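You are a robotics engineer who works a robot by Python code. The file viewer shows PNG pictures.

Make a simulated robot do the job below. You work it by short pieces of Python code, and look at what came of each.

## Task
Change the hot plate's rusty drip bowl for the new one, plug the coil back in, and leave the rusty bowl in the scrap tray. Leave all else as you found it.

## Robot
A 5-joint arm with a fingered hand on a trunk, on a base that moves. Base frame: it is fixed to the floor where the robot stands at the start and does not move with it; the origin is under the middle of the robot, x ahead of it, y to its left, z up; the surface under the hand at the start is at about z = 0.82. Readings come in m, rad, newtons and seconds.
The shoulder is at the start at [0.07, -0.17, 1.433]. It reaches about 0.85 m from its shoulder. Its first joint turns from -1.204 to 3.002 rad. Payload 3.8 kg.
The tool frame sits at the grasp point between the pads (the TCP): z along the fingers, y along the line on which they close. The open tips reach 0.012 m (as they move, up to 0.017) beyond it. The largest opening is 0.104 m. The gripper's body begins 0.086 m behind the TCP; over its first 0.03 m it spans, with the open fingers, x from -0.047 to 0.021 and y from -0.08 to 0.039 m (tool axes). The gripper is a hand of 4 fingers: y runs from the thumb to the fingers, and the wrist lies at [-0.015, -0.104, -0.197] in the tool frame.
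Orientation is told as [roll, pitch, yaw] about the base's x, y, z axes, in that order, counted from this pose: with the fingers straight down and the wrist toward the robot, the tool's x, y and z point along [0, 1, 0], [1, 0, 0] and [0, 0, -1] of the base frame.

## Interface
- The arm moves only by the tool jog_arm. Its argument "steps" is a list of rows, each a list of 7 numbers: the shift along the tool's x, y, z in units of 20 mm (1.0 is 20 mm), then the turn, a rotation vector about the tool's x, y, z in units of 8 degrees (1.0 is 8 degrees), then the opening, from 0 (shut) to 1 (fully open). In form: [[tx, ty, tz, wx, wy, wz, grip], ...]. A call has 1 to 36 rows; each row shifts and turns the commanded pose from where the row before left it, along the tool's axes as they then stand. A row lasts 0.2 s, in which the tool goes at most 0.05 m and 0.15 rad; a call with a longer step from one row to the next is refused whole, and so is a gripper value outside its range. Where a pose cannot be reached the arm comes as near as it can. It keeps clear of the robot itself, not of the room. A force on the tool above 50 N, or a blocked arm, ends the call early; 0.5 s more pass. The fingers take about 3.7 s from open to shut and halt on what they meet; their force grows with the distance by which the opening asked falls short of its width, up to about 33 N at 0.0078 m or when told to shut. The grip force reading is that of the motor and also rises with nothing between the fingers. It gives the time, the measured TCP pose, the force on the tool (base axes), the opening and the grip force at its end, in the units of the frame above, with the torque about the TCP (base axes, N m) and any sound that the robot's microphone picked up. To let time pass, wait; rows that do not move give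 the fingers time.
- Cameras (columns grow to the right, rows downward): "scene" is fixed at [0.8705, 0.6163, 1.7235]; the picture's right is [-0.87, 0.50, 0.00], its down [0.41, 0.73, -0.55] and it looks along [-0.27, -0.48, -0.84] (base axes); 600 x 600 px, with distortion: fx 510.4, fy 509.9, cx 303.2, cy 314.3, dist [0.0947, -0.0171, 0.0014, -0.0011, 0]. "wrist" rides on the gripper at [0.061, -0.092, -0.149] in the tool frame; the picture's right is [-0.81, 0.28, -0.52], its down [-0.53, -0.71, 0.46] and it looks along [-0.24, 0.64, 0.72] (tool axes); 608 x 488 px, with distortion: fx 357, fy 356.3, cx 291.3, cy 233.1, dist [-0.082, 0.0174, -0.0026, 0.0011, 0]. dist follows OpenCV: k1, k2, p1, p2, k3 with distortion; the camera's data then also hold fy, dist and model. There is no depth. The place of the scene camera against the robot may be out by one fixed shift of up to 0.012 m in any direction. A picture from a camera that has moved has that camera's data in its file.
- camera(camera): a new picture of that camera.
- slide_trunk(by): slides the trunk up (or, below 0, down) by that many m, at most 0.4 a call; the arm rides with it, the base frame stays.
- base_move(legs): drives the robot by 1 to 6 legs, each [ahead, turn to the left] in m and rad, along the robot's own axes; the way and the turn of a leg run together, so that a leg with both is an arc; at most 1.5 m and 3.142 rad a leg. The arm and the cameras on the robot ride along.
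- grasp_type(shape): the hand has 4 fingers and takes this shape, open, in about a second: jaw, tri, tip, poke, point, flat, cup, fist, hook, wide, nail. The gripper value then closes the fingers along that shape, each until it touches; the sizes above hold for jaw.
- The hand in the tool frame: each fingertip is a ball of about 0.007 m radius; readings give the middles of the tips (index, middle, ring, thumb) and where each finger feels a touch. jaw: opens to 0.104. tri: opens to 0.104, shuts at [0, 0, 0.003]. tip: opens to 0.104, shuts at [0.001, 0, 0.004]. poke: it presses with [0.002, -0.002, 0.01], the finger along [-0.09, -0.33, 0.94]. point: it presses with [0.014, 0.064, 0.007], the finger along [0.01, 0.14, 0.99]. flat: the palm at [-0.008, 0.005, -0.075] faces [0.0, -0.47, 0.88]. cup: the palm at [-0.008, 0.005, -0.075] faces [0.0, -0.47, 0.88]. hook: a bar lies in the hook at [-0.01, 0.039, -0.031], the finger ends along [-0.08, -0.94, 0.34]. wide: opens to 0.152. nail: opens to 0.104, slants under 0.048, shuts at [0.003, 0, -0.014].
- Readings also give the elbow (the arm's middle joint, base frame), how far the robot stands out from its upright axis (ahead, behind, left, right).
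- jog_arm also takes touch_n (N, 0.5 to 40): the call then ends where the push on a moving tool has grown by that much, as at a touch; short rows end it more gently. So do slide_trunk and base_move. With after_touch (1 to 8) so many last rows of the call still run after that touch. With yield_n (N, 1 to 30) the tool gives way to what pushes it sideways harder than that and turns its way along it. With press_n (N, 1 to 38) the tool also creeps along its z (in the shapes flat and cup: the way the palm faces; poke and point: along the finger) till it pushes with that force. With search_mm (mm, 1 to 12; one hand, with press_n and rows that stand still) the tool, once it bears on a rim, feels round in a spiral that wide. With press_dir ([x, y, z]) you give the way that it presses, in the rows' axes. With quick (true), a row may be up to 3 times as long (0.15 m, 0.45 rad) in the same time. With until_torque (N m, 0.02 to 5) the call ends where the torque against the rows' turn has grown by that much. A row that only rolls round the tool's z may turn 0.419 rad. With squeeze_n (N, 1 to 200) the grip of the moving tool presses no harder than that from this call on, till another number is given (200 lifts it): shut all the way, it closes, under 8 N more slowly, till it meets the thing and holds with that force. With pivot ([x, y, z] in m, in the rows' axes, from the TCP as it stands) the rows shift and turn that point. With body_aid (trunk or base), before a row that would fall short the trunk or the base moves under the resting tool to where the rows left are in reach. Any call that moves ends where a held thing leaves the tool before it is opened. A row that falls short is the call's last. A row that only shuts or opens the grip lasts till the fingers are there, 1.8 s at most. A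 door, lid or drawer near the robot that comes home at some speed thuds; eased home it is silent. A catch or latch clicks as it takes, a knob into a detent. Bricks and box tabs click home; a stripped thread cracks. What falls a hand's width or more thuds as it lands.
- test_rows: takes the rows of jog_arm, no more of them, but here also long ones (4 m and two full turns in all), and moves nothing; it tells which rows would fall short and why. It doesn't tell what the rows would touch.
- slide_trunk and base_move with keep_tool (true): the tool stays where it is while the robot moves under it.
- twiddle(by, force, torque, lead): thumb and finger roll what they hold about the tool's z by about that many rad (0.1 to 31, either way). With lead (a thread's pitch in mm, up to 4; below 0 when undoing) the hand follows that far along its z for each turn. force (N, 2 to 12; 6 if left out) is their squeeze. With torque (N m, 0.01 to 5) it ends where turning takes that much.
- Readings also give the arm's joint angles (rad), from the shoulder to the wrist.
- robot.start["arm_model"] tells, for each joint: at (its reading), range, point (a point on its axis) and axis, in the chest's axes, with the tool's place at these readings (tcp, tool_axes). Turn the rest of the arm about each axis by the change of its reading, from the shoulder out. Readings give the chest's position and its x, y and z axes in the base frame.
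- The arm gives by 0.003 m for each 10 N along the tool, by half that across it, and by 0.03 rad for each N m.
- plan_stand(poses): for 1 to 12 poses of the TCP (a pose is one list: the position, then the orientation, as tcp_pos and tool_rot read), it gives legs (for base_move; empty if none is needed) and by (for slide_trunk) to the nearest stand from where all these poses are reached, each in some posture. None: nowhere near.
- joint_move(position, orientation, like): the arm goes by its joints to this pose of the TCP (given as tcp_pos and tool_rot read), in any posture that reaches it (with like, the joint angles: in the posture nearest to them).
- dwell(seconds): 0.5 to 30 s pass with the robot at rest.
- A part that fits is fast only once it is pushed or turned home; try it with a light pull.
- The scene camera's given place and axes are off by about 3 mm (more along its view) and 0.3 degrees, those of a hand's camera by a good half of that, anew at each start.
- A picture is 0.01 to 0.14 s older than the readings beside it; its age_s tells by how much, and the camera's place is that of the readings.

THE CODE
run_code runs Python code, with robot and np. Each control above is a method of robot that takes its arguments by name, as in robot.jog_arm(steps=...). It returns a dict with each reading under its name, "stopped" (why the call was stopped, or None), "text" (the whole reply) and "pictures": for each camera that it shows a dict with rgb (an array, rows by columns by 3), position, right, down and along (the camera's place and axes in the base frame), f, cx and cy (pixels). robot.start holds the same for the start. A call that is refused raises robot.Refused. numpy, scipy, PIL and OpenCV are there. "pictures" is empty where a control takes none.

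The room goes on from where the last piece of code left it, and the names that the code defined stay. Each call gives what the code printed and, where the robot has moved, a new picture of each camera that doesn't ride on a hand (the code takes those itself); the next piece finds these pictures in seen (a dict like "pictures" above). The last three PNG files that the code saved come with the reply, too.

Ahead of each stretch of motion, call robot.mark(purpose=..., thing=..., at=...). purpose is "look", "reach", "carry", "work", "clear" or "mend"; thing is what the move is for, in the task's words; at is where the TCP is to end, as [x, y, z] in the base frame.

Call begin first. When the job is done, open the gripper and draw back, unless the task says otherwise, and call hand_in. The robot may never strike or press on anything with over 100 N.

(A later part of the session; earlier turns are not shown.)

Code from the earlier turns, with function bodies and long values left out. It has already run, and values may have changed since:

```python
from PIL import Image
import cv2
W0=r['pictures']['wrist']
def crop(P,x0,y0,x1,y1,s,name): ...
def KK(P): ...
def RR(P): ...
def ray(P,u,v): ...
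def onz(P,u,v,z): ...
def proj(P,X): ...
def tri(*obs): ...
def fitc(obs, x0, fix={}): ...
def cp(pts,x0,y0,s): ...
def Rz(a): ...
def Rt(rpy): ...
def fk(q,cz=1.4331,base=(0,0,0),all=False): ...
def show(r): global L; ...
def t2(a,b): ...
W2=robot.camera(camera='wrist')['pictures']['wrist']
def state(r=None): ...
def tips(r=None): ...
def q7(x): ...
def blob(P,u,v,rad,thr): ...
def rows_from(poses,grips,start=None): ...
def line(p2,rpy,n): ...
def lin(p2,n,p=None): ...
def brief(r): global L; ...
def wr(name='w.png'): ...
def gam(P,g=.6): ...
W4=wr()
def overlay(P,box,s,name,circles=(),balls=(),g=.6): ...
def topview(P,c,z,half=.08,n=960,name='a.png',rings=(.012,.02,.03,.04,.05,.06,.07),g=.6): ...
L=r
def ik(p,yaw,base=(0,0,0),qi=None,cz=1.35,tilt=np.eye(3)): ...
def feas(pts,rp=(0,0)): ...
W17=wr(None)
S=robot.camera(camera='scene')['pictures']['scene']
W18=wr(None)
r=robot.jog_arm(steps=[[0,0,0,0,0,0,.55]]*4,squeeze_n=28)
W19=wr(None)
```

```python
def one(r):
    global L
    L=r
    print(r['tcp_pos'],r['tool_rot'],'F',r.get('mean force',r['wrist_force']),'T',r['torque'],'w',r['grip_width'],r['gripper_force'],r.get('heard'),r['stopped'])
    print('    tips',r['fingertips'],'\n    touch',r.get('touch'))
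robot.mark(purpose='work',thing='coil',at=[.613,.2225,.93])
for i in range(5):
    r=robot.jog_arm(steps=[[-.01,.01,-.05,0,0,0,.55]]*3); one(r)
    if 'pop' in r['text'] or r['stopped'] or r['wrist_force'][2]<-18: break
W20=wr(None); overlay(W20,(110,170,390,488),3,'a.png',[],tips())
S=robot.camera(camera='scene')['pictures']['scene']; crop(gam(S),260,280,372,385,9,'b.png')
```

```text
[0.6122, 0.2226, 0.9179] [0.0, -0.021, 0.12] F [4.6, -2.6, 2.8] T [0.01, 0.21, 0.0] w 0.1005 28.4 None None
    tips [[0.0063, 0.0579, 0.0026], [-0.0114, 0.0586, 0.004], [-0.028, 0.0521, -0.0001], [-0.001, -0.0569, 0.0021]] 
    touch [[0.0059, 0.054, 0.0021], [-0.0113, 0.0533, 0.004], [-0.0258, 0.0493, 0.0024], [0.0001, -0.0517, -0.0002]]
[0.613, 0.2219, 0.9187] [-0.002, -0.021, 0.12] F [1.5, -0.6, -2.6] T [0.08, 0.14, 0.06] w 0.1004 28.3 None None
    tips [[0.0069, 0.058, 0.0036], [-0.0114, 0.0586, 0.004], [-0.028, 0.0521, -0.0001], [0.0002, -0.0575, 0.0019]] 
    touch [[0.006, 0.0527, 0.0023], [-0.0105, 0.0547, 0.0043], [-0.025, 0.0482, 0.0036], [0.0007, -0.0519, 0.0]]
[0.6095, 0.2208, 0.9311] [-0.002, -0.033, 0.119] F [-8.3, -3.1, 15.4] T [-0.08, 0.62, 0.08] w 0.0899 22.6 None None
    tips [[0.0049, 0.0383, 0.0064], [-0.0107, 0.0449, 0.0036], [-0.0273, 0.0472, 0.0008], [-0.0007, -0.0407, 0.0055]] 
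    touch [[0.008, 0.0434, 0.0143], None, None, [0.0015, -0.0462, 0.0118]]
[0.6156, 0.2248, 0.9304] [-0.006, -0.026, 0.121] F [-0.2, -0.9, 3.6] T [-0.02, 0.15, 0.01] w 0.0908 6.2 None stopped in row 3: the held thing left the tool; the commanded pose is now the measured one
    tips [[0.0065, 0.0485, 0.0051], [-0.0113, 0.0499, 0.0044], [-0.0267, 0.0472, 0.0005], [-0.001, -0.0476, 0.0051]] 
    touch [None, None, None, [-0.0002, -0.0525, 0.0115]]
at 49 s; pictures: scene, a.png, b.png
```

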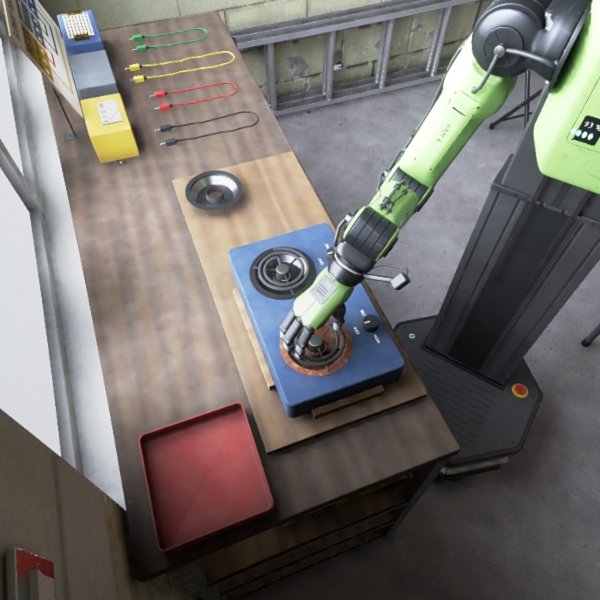

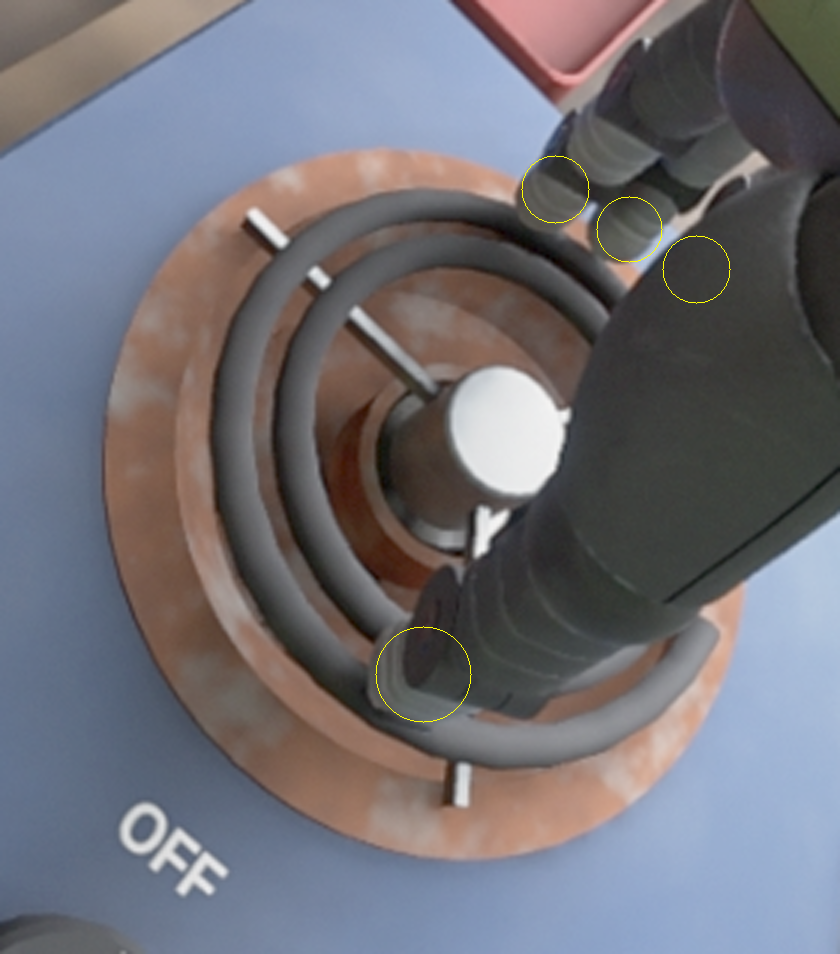

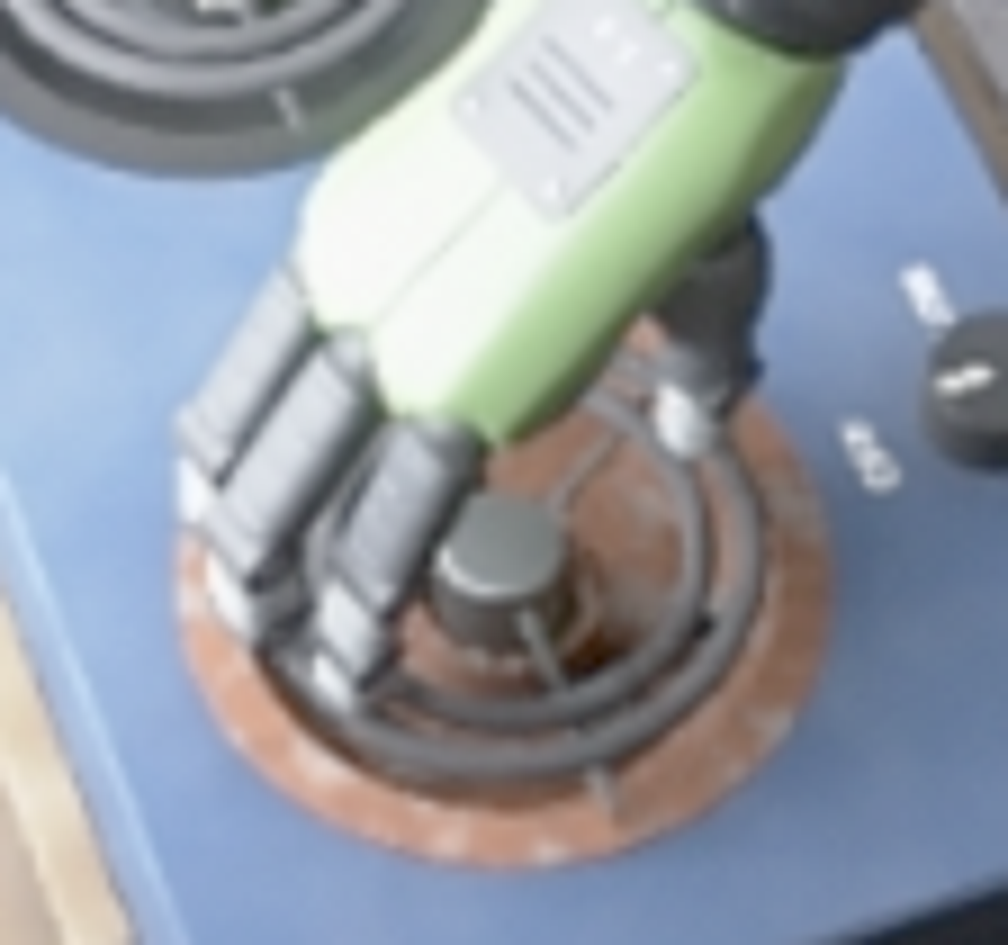

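```python
def toolcam(W):
    # wrist camera expressed in the tool frame
    Q=dict(W); Q['position']=CT['p']; Q['right'],Q['down'],Q['along']=CT['R']; return Q
R_=Rt(robot.start['tool_rot']); CT={'p':R_.T@(W0['position']-robot.start['tcp_pos']),'R':RR(W0)@R_}
print(CT)
def side(W,x,name,y0=-.07,y1=.08,z0=-.06,z1=.025,s=7000):
    Q=toolcam(W); Y,Z=np.meshgrid(np.arange(y0,y1,1/s),np.arange(z0,z1,1/s))
    m=proj(Q,np.c_[np.full(Y.size,x),Y.ravel(),Z.ravel()]).reshape(*Y.shape,2).astype(np.float32)
    im=cv2.remap(gam(W,.5)['rgb'],m[...,0],m[...,1],cv2.INTER_CUBIC).copy()
    for y in np.arange(y0,y1,.01): cv2.line(im,(int((y-y0)*s),0),(int((y-y0)*s),im.shape[0]),(255,0,0) if abs(y)<1e-6 else (0,200,0),1)
    for z in np.arange(z0,z1,.01): cv2.line(im,(0,int((z-z0)*s)),(im.shape[1],int((z-z0)*s)),(255,0,0) if abs(z)<1e-6 else (0,200,0),1)
    Image.fromarray(im).save(name)
side(W4,.0085,'a.png'); side(W2,.0085,'b.png'); side(W20,.0065,'c.png')
```

```text
{'p': array([ 0.0605, -0.0916, -0.1485]), 'R': array([[-0.8102,  0.2759, -0.517 ],
       [-0.5329, -0.7141,  0.4539],
       [-0.244 ,  0.6433,  0.7257]])}
at 49 s; pictures: a.png, b.png, c.png
```

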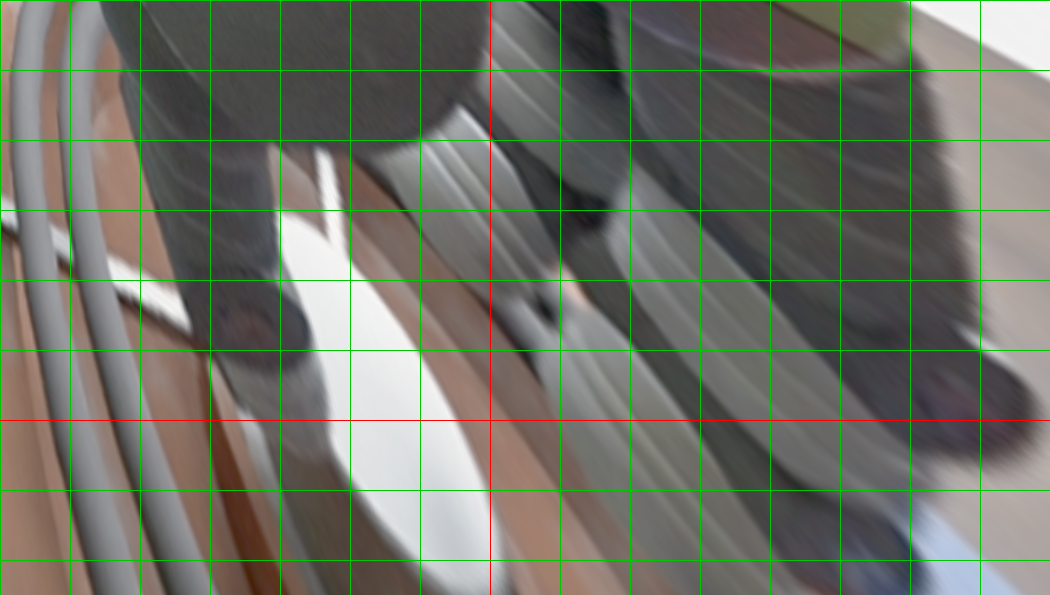

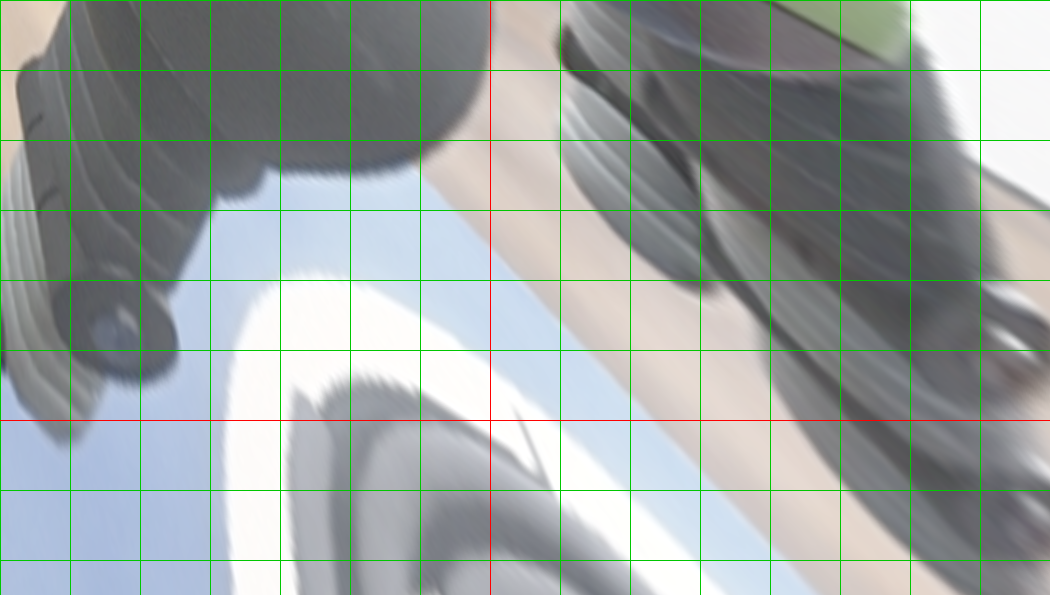

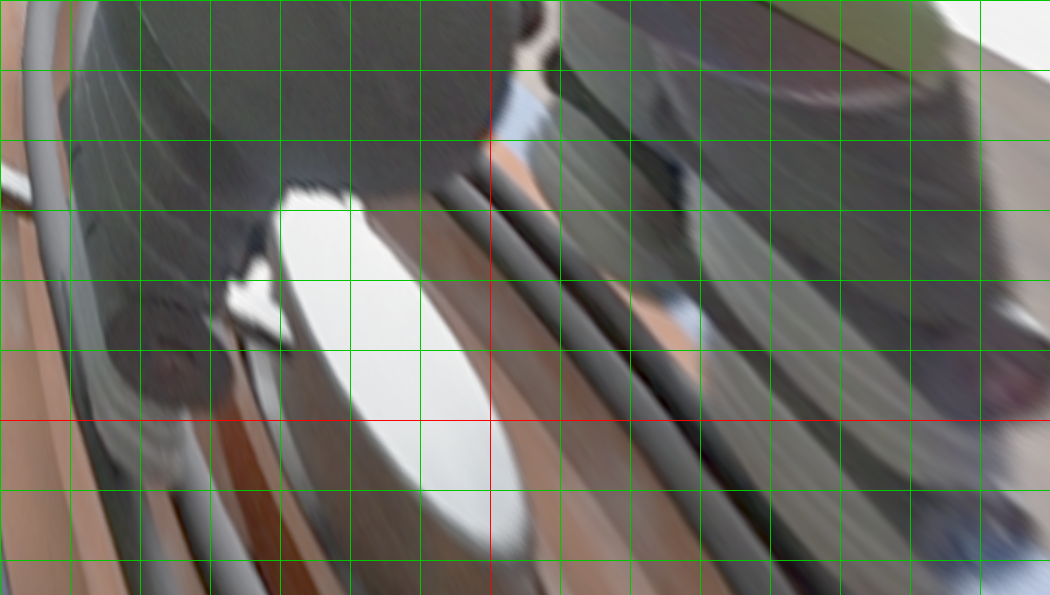

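```python
robot.mark(purpose='mend',thing='coil',at=[.613,.2225,.945])
r=robot.slide_trunk(by=.018); L=r
r=robot.grasp_type(shape='tri'); L=r
r=robot.jog_arm(steps=rows_from(feas(lin([.613,.2225,.945],12)),np.linspace(.9,.25,12))+[[0,0,0,0,0,0,.25]],squeeze_n=200); brief(r); print(tips())
W21=wr(None); overlay(W21,(130,210,360,470),4,'a.png',[(.6158,.2207,.917,.012)],tips()[[0,1,3]])
```

```text
yaw 0.120 -> 0.091 q [-0.02  0.29  2.16 -1.56  0.49]
clock: 53.8
tcp_pos: [0.6137, 0.2242, 0.9453]
tool_rot: [0.005, -0.002, 0.092]
wrist_force: [-0.1, -0.9, -0.5]
torque: [0.0, 0.01, -0.03]
grip_width: 0.0248
gripper_force: 0.1
fingertips: [[0.009, 0.0193, 0.0038], [-0.0083, 0.0194, 0.0035], [-0.0256, -0.0067, -0.0561], [0.0, -0.0179, 0.002]]
joint angles: [-0.017, 0.283, 0.0, 2.164, 0.0, -1.555, 0.487]
joints allow a turn about the tool's z of: [0.0, 0.0]
chest position: [0.0967, 0.237, 1.3457]
[[0.6321 0.235  0.9416]
 [0.6338 0.2177 0.9418]
 [0.6093 0.1978 1.0013]
 [0.5959 0.2226 0.9433]]
at 54 s; pictures: scene, a.png
```

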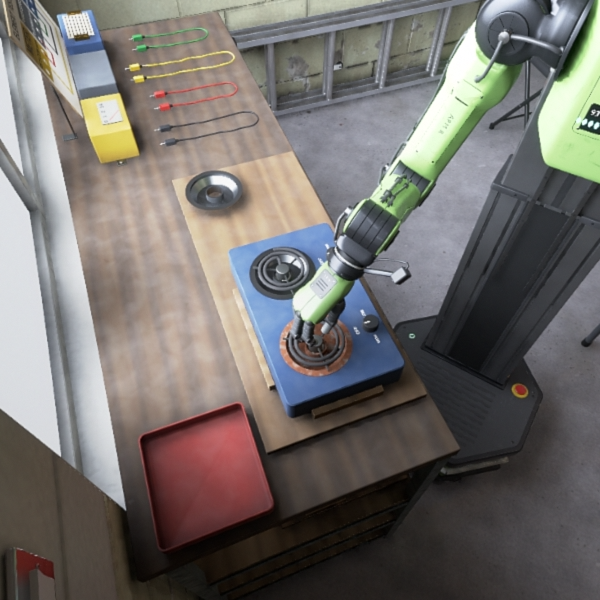

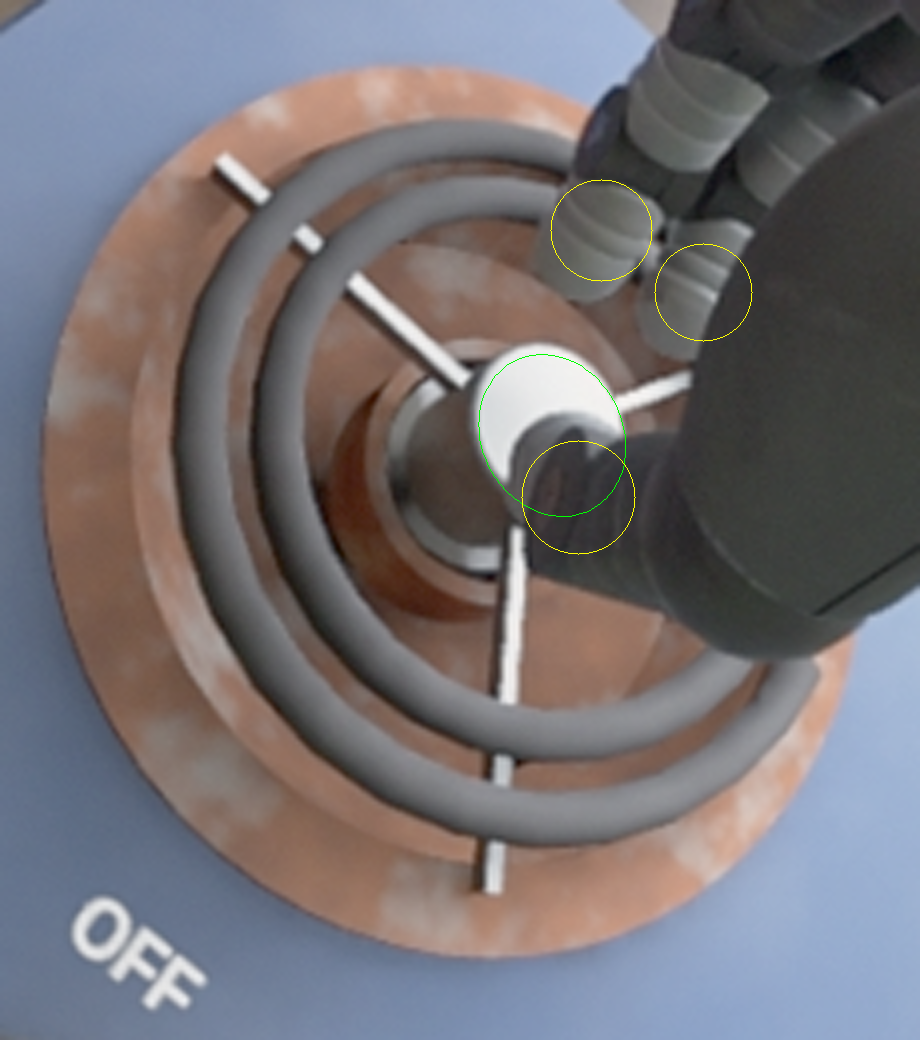

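```python
h21=cp([(473,420),(480,380),(505,352),(540,343),(580,357),(610,392),(622,425),(482,455),(503,484)],130,210,4)
h20=cp([(450,420),(458,388),(478,369),(500,365),(530,376),(553,400),(459,458),(482,486),(510,497),(535,490)],110,170,3)
h19=cp([(481,378),(488,345),(508,326),(532,322),(562,333),(583,355),(492,415),(515,445),(545,458)],110,170,3)
for z in (.917,.919):
  for P,h in [(W21,h21),(W20,h20),(W19,h19)]: print(fitc([(P,h)],[.6,.2,.9,.012],{'z':z}))
```

```text
(array([0.6167, 0.2219, 0.917 , 0.0122]), np.float64(0.10050876158601586))
(array([0.6169, 0.2205, 0.917 , 0.0123]), np.float64(0.4352216315260737))
(array([0.6163, 0.2218, 0.917 , 0.0123]), np.float64(0.3638235669679047))
(array([0.6156, 0.2226, 0.919 , 0.0121]), np.float64(0.1005087615860365))
(array([0.6156, 0.2212, 0.919 , 0.0122]), np.float64(0.4352216315259881))
(array([0.6149, 0.2225, 0.919 , 0.0122]), np.float64(0.3638235669678648))
at 54 s; pictures: none, as the robot has not moved
```

```python
robot.mark(purpose='reach',thing='coil',at=[.6135,.2235,.914])
r=robot.slide_trunk(by=-.0315,touch_n=3); brief(r); print(tips())
W22=wr(None); overlay(W22,(130,190,370,450),4,'a.png',[(.6155,.222,.919,.012)],tips()[[0,1,3]])
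S=robot.camera(camera='scene')['pictures']['scene']; crop(gam(S),270,290,362,385,10,'b.png')
```

```text
clock: 56.3
tcp_pos: [0.6145, 0.2234, 0.9207]
tool_rot: [0.003, -0.003, 0.092]
wrist_force: [1.7, -0.2, 1.0]
torque: [0.01, -0.06, 0.0]
grip_width: 0.0249
gripper_force: 0.1
fingertips: [[0.0096, 0.0198, 0.0041], [-0.0075, 0.0208, 0.0033], [-0.0256, -0.0067, -0.0561], [-0.0009, -0.0208, 0.0024]]
touch: [-, [-0.0066, 0.0144, 0.0031], -, -]
joint angles: [-0.012, 0.286, 0.0, 2.169, 0.0, -1.566, 0.487]
chest position: [0.0981, 0.2366, 1.3163]
stopped: the force on the tool changed by as much as was asked; the commanded pose is now the measured one
[[0.6333 0.2348 0.9167]
 [0.6359 0.2179 0.9174]
 [0.61   0.1971 0.9767]
 [0.5939 0.2206 0.9182]]
at 56 s; pictures: scene, a.png, b.png
```

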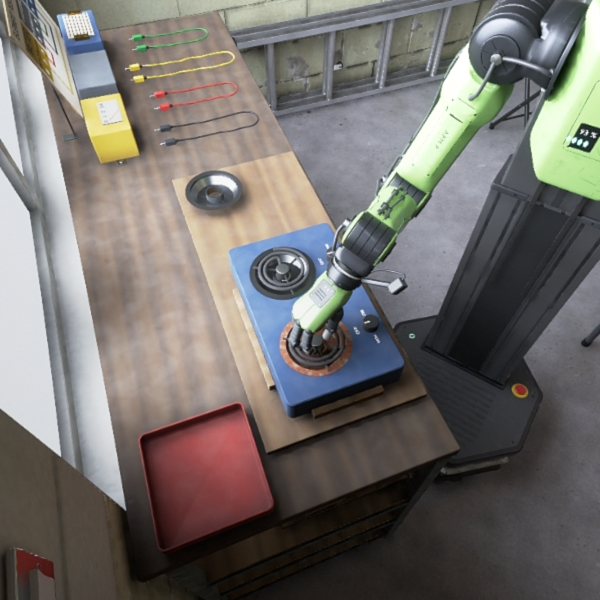

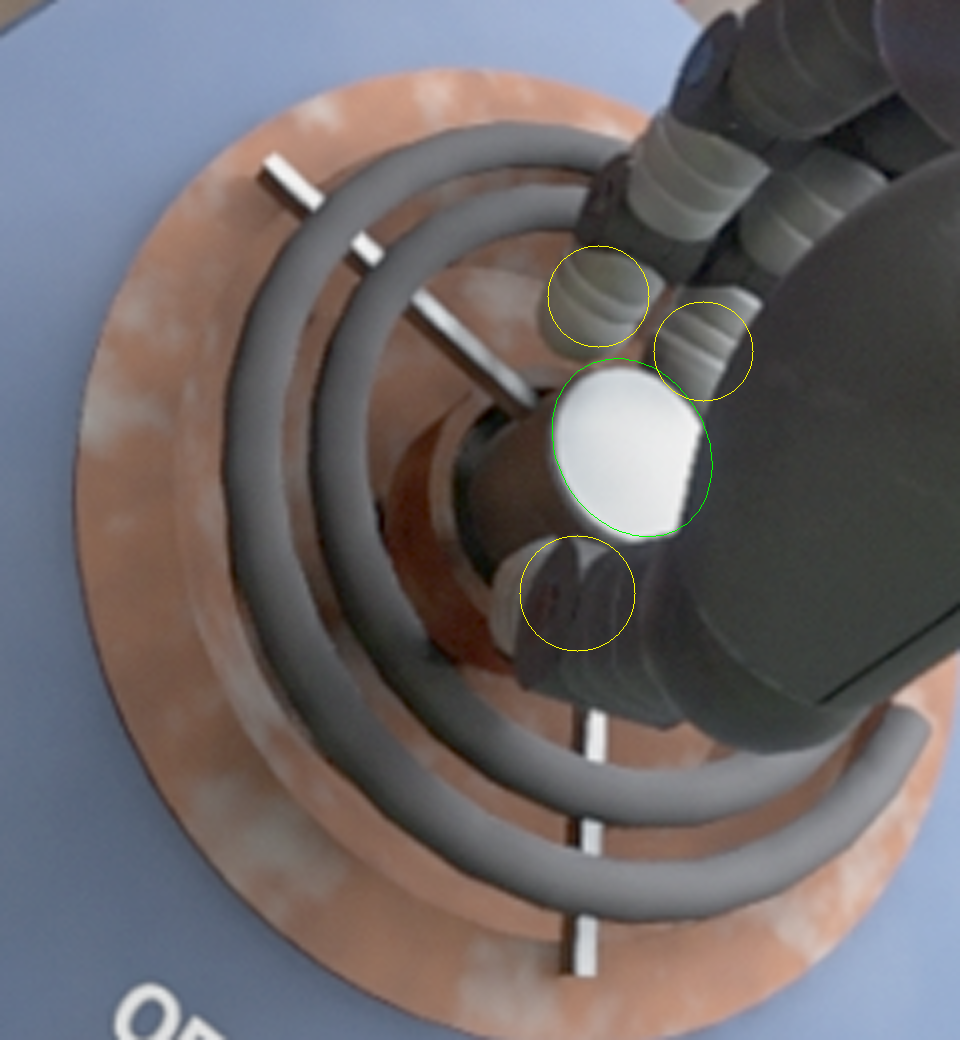

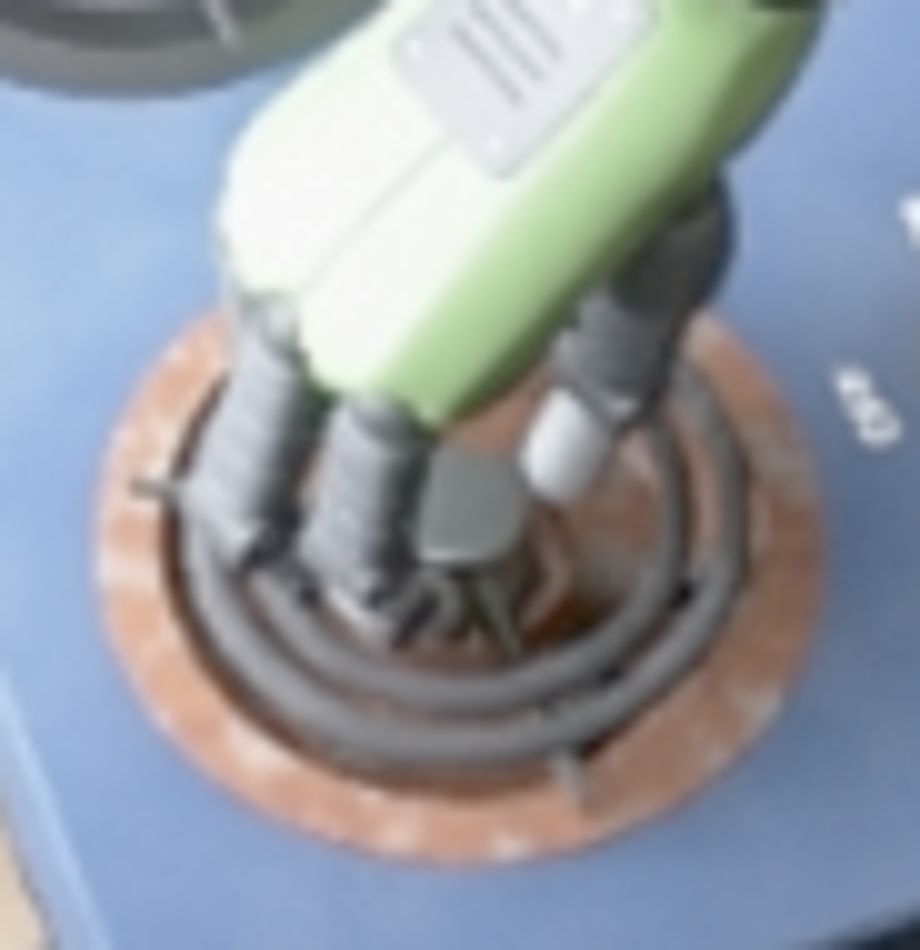

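```python
robot.mark(purpose='reach',thing='coil',at=[.615,.2235,.914])
p=np.array(L['tcp_pos'])
r=robot.jog_arm(steps=rows_from(feas(lin(p+[.0008,0,-.007],4)),.25),touch_n=5); brief(r); print(tips())
W23=wr(None); overlay(W23,(130,190,370,450),4,'a.png',[(.6155,.222,.919,.012)],tips()[[0,1,3]])
```

```text
yaw 0.092 -> 0.094 q [-0.02  0.28  2.15 -1.54  0.48]
clock: 57.6
tcp_pos: [0.6137, 0.2238, 0.9175]
tool_rot: [0.006, -0.014, 0.097]
wrist_force: [2.9, -0.7, 1.1]
torque: [-0.01, -0.07, -0.01]
grip_width: 0.0246
gripper_force: 0.0
fingertips: [[0.0096, 0.0198, 0.0041], [-0.0089, 0.0196, 0.0039], [-0.0256, -0.0067, -0.0561], [-0.0009, -0.0208, 0.0024]]
touch: [-, [-0.0073, 0.0145, 0.004], -, -]
joint angles: [-0.017, 0.286, 0.0, 2.171, 0.0, -1.552, 0.487]
joints allow a turn about the tool's z of: [0.0, 0.0]
chest position: [0.0964, 0.2366, 1.316]
stopped in row 4: the force on the tool changed by as much as was asked; the commanded pose now lies on the row's line, as far along as the tool got
[[0.6325 0.2353 0.9137]
 [0.6341 0.2169 0.9138]
 [0.6088 0.1973 0.9733]
 [0.5931 0.2209 0.9148]]
at 58 s; pictures: scene, a.png
```

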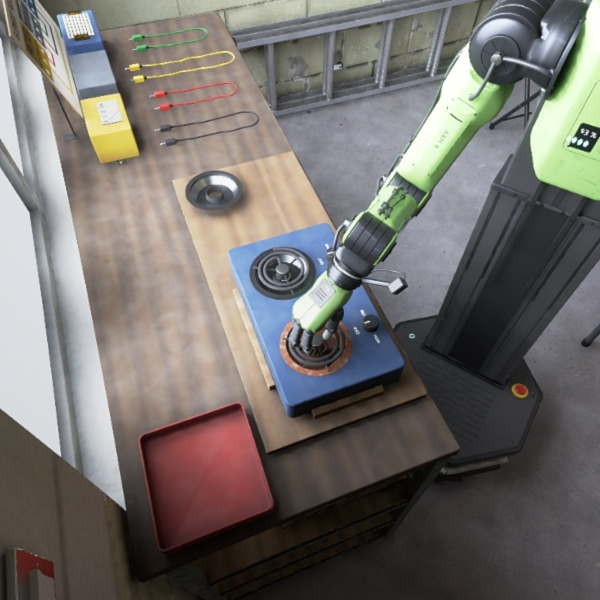

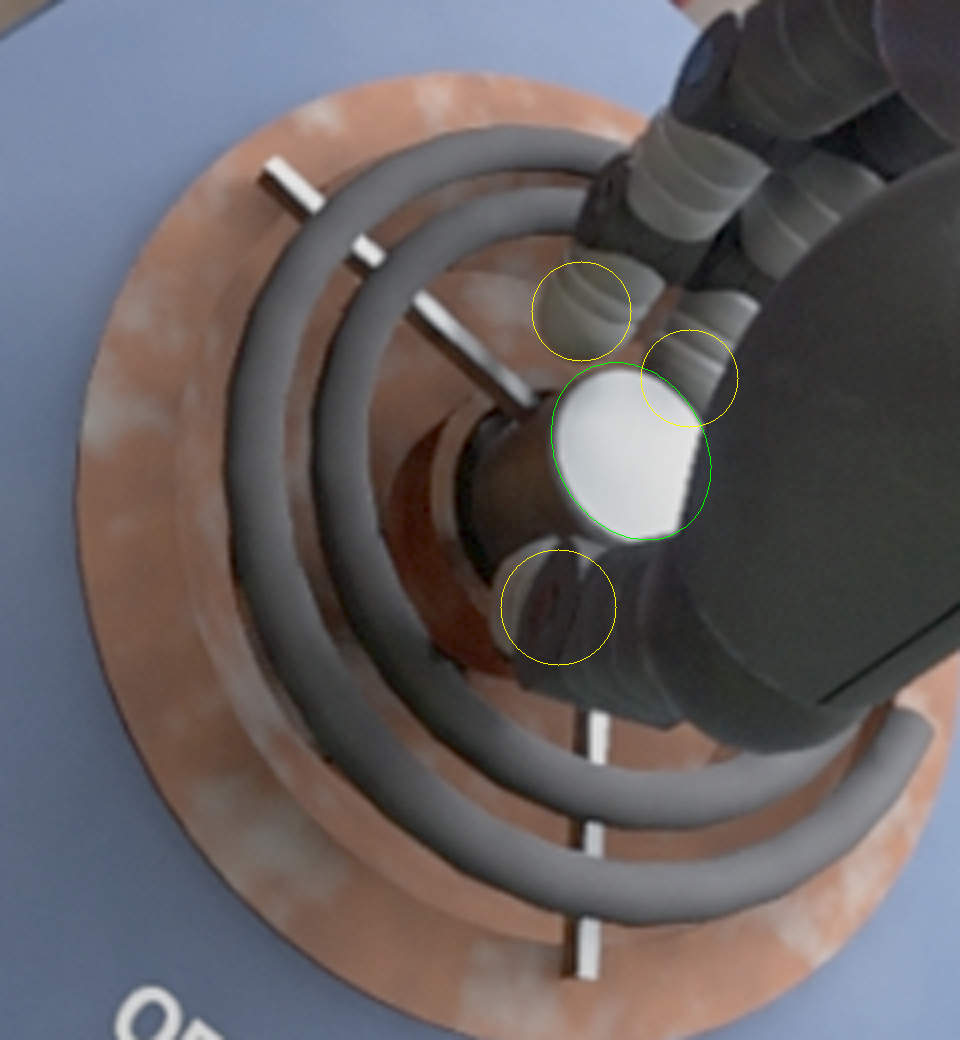

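```python
robot.mark(purpose='reach',thing='coil',at=[.615,.2235,.9145])
r=robot.jog_arm(steps=[[-.015,.04,.075,.03,0,0,.25]]*2); one(r); print(fk(*state())[0])
r=robot.jog_arm(steps=[[0,0,0,0,0,0,.08]],squeeze_n=30); one(r); print(fk(*state())[0]); print(tips())
G24=L
W24=wr(None); overlay(W24,(130,190,370,450),4,'a.png',[(.6155,.222,.919,.012)],tips()[[0,1,3]])
S=robot.camera(camera='scene')['pictures']['scene']; crop(gam(S),270,290,362,385,10,'b.png')
```

```text
[0.6148, 0.2235, 0.9196] [-0.001, -0.004, 0.094] F [1.9, -0.7, 5.4] T [-0.02, -0.17, -0.05] w 0.0251 0.2 None None
    tips [[0.0096, 0.0198, 0.0041], [-0.0091, 0.0195, 0.0027], [-0.0256, -0.0067, -0.0561], [-0.0009, -0.0208, 0.0024]] 
    touch [None, [-0.0095, 0.0362, 0.0015], None, None]
[0.6153 0.2232 0.9192]
[0.6138, 0.2241, 0.9191] [-0.003, -0.006, 0.094] F [-0.84, 0.89, 4.45] T [-0.05, -0.23, 0.17] w 0.016 30.0 None None
    tips [[0.0102, 0.0117, 0.0029], [-0.0099, 0.018, 0.0032], [-0.0251, -0.0069, -0.0599], [0.0002, -0.0136, 0.0015]] 
    touch [[0.0058, 0.0086, 0.0025], [-0.008, 0.015, 0.0037], None, [-0.0011, -0.0096, 0.0024]]
[0.6135 0.2246 0.9184]
[[0.6245 0.2353 0.9162]
 [0.6327 0.2159 0.916 ]
 [0.6089 0.1986 0.979 ]
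 [0.6003 0.223  0.9175]]
at 59 s; pictures: scene, a.png, b.png
```

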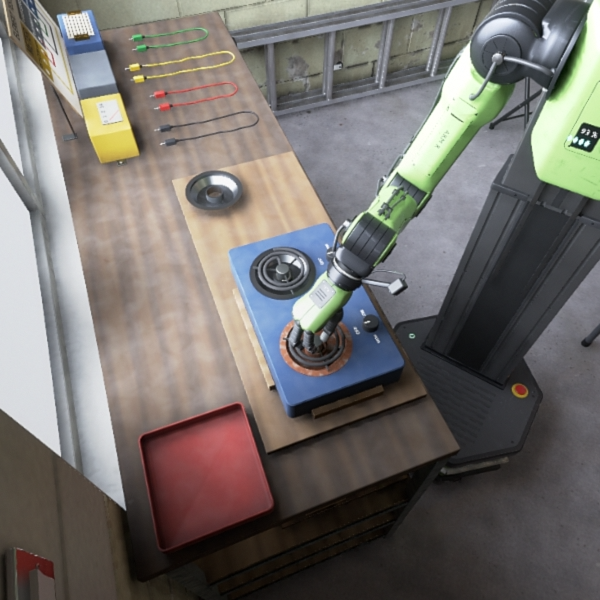

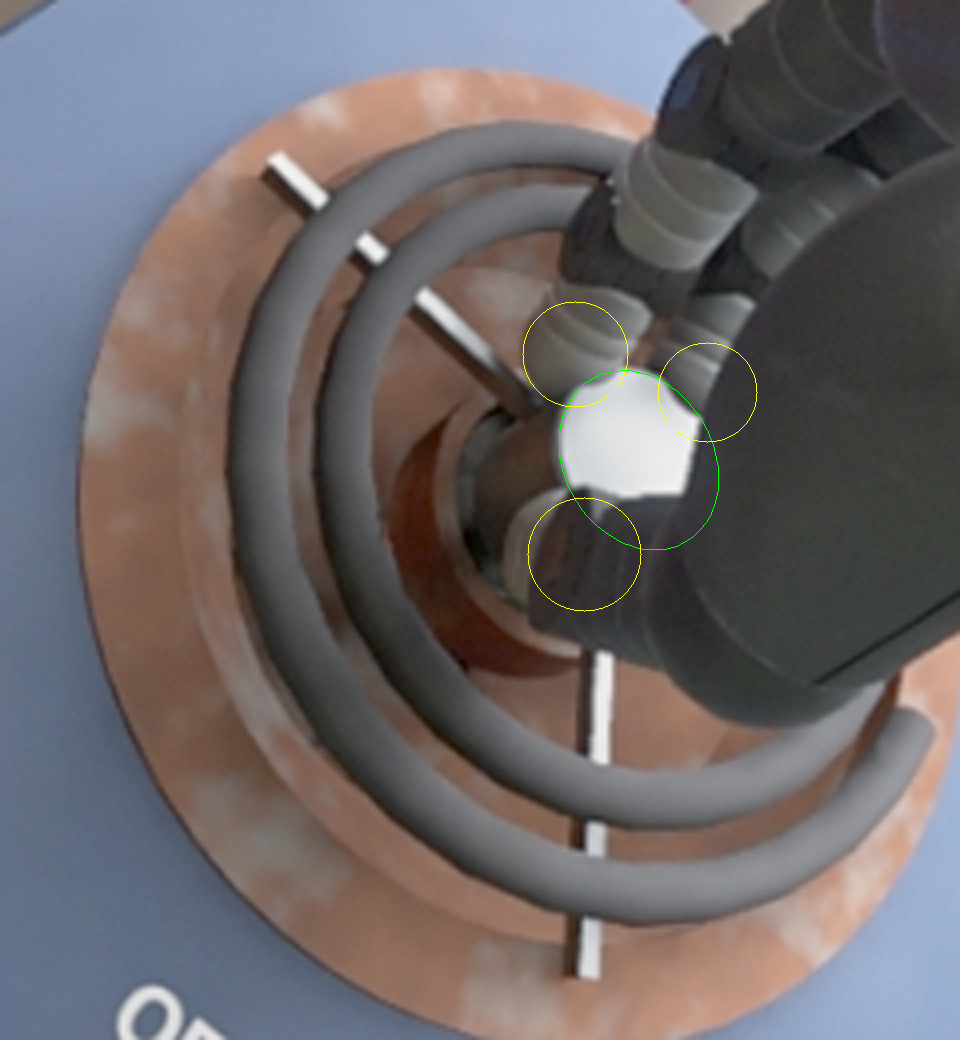

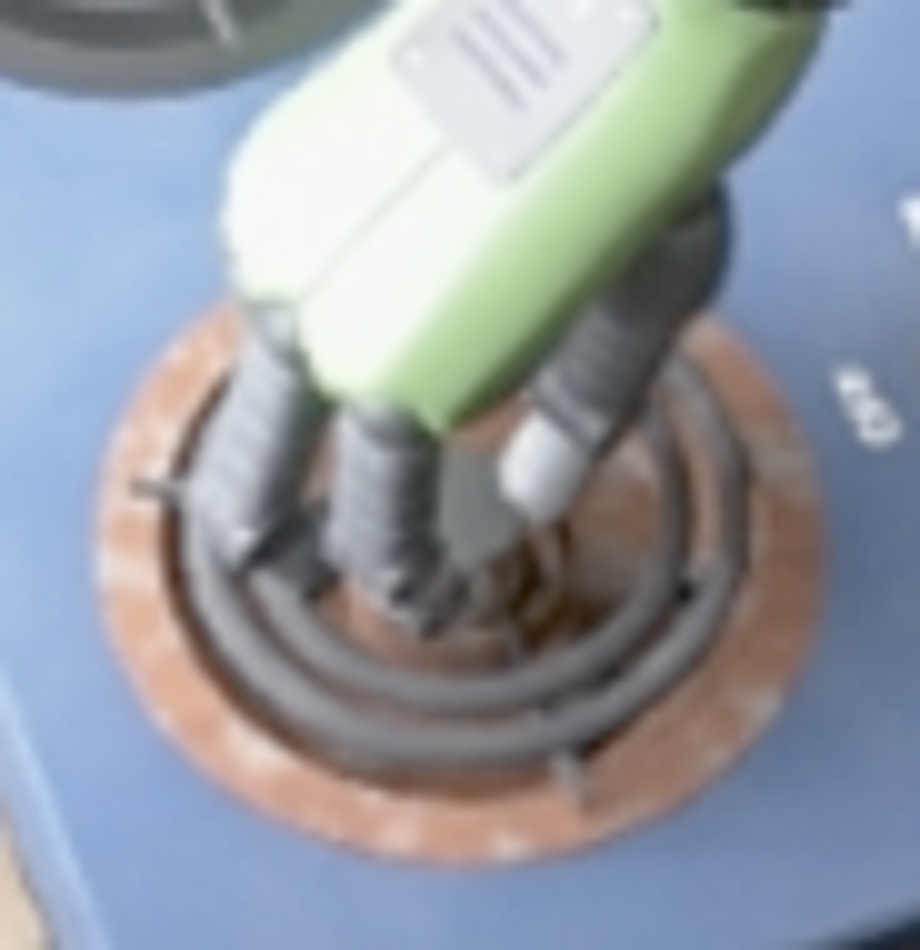

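```python
robot.mark(purpose='reach',thing='coil',at=[.614,.224,.912])
p=np.array([.6139,.2241,.9185]); yaw=.094
piv=np.array([-.008,.015,.0037])
pv=p+Rt([0,-.005,yaw])@piv
p2=pv-Rt([0,-.2,yaw])@piv+[.0005,0,-.0035]; print(p2)
ps=feas(lin(p2+(np.array(L['tcp_pos'])-p),6),(0,-.2))
rows=rows_from(ps,.235)
print(robot.test_rows(steps=rows)['text'])
```

```text
[0.614  0.2241 0.912 ]
yaw 0.094 -> 0.239 q [-0.17  0.33  2.19 -1.22  0.44]
every row is in reach
fingertips at the last pose, as now bent (base frame): [[0.625, 0.236, 0.909], [0.635, 0.218, 0.91], [0.604, 0.195, 0.967], [0.602, 0.22, 0.905]]
at 59 s; pictures: scene
```

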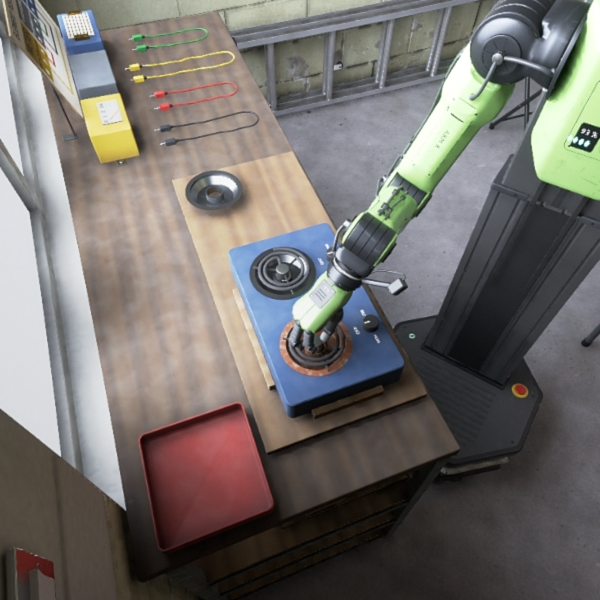

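```python
robot.mark(purpose='reach',thing='coil',at=[.614,.224,.912])
ps=feas(lin(np.array(L['tcp_pos'])+[-.0003,0,-.0035],6),(.05,-.19))
rows=rows_from(ps,.235)
print(robot.test_rows(steps=rows)['text'])
r=robot.jog_arm(steps=[[0,0,-.05,0,0,0,.235]]*2+rows+[[0,0,.05,0,0,0,.235]]*2); one(r); print(fk(*state())[0]); print(tips())
W25=wr(None); overlay(W25,(130,190,370,450),4,'a.png',[(.6165,.2195,.919,.012)],tips()[[0,1,3]])
S=robot.camera(camera='scene')['pictures']['scene']; crop(gam(S),270,290,362,385,10,'b.png')
```

```text
yaw 0.094 -> 0.173 q [-0.17  0.34  2.2  -1.24  0.52]
every row is in reach
fingertips at the last pose, as now bent (base frame): [[0.625, 0.236, 0.912], [0.634, 0.217, 0.912], [0.603, 0.193, 0.969], [0.601, 0.221, 0.908]]
[0.6139, 0.2241, 0.9153] [0.05, -0.178, 0.171] F [-0.5, -2.1, 6.3] T [-0.01, 0.1, 0.02] w 0.0241 0.1 None None
    tips [[0.0099, 0.0186, 0.0035], [-0.0091, 0.0204, 0.0036], [-0.0242, -0.0074, -0.0546], [-0.0012, -0.0179, 0.0032]] 
    touch [None, [-0.0081, 0.0154, 0.0035], None, [-0.001, -0.0207, 0.0115]]
[0.6129 0.2247 0.9156]
[[0.6308 0.2372 0.9156]
 [0.6359 0.2189 0.9149]
 [0.602  0.1947 0.9665]
 [0.5973 0.2202 0.9089]]
at 63 s; pictures: scene, a.png, b.png
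```

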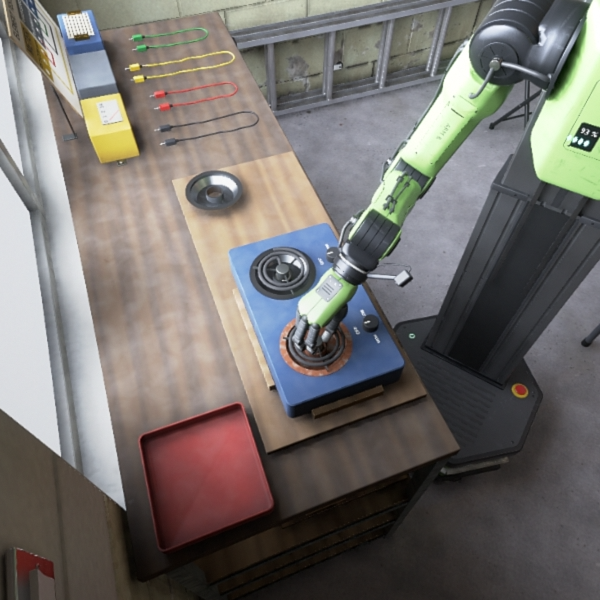

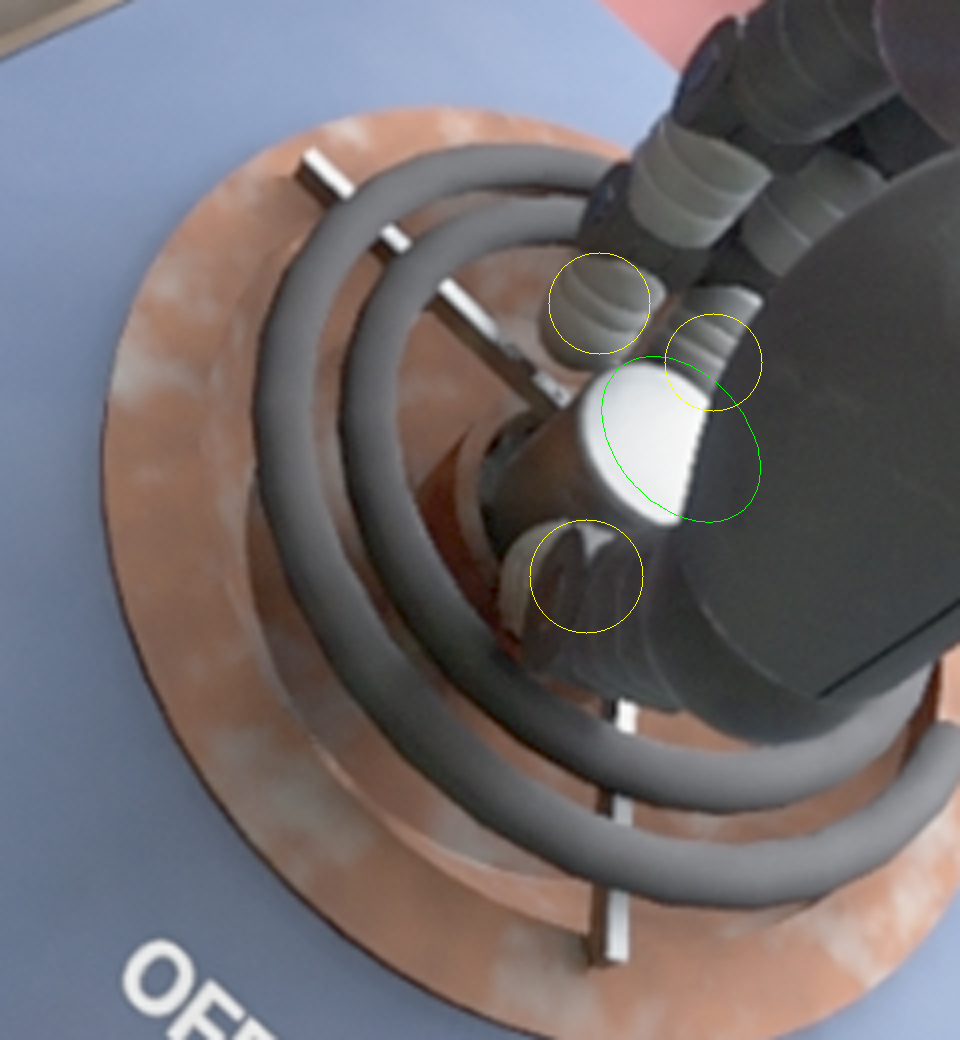

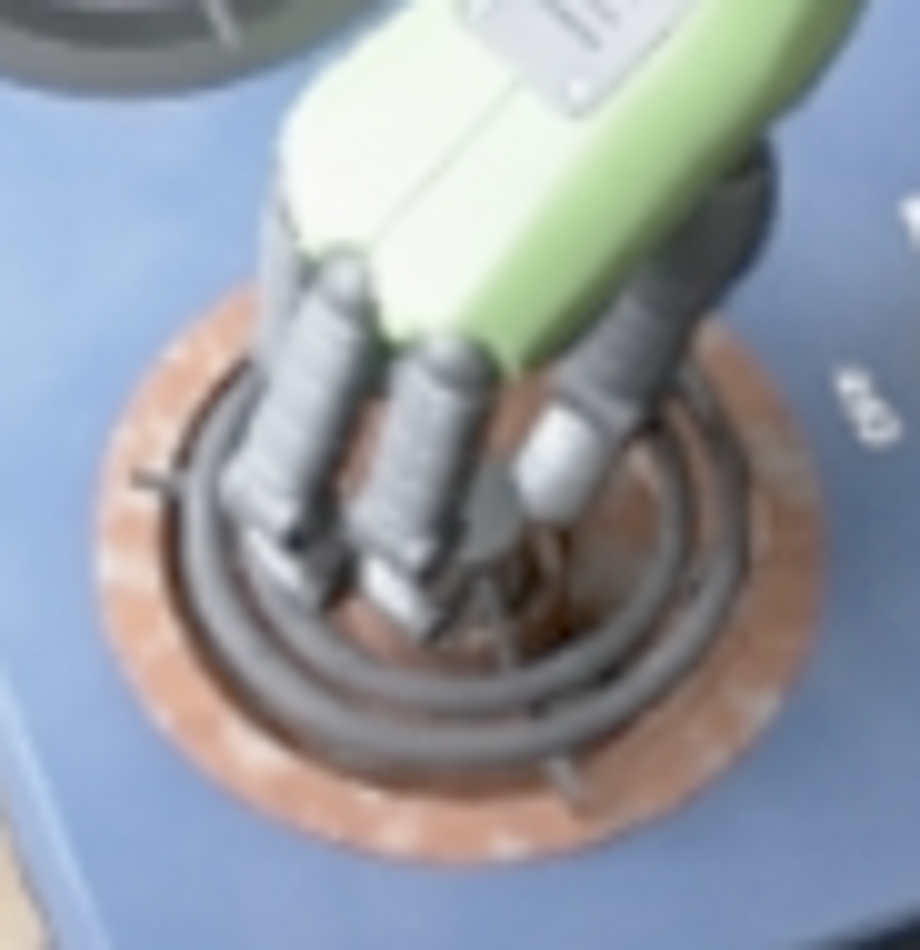

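```python
robot.mark(purpose='reach',thing='coil',at=[.614,.224,.915])
r=robot.jog_arm(steps=[[-.02,.005,-.03,.11,0,0,.235]]*2); one(r); print(tips())
r=robot.jog_arm(steps=[[0,0,0,0,0,0,.08]],squeeze_n=30); one(r); print(fk(*state())[0]); print(tips())
G26=L
W26=wr(None); overlay(W26,(130,190,370,450),4,'a.png',[],tips()[[0,1,3]])
S=robot.camera(camera='scene')['pictures']['scene']; crop(gam(S),270,290,362,385,10,'b.png')
```

```text
[0.6144, 0.2261, 0.9154] [0.05, -0.167, 0.166] F [3.0, -1.7, 7.8] T [-0.07, 0.15, 0.06] w 0.0241 0.1 None None
    tips [[0.0099, 0.0186, 0.0035], [-0.0087, 0.0201, 0.005], [-0.0242, -0.0074, -0.0546], [-0.0014, -0.0193, 0.0022]] 
    touch [None, [-0.008, 0.0138, 0.0025], None, [-0.0015, -0.0213, 0.0115]]
[[0.6313 0.2391 0.9155]
 [0.6362 0.2212 0.9134]
 [0.6029 0.1969 0.9668]
 [0.5962 0.2217 0.91  ]]
[0.6136, 0.2248, 0.9134] [0.054, -0.168, 0.161] F [-0.02, -0.78, 5.43] T [-0.01, -0.02, 0.03] w 0.0174 30.5 None None
    tips [[0.0088, 0.0125, 0.0032], [-0.0101, 0.0188, 0.0038], [-0.0243, -0.0068, -0.0604], [0.0019, -0.013, 0.0019]] 
    touch [[0.0085, 0.0087, 0.0037], [-0.0096, 0.0151, 0.0028], None, [-0.0009, -0.0092, 0.0031]]
[0.6127 0.2249 0.9133]
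[[0.6248 0.2357 0.9128]
 [0.6342 0.2181 0.9123]
 [0.6017 0.195  0.9704]
 [0.6009 0.2248 0.9095]]
at 65 s; pictures: scene, a.png, b.png
```

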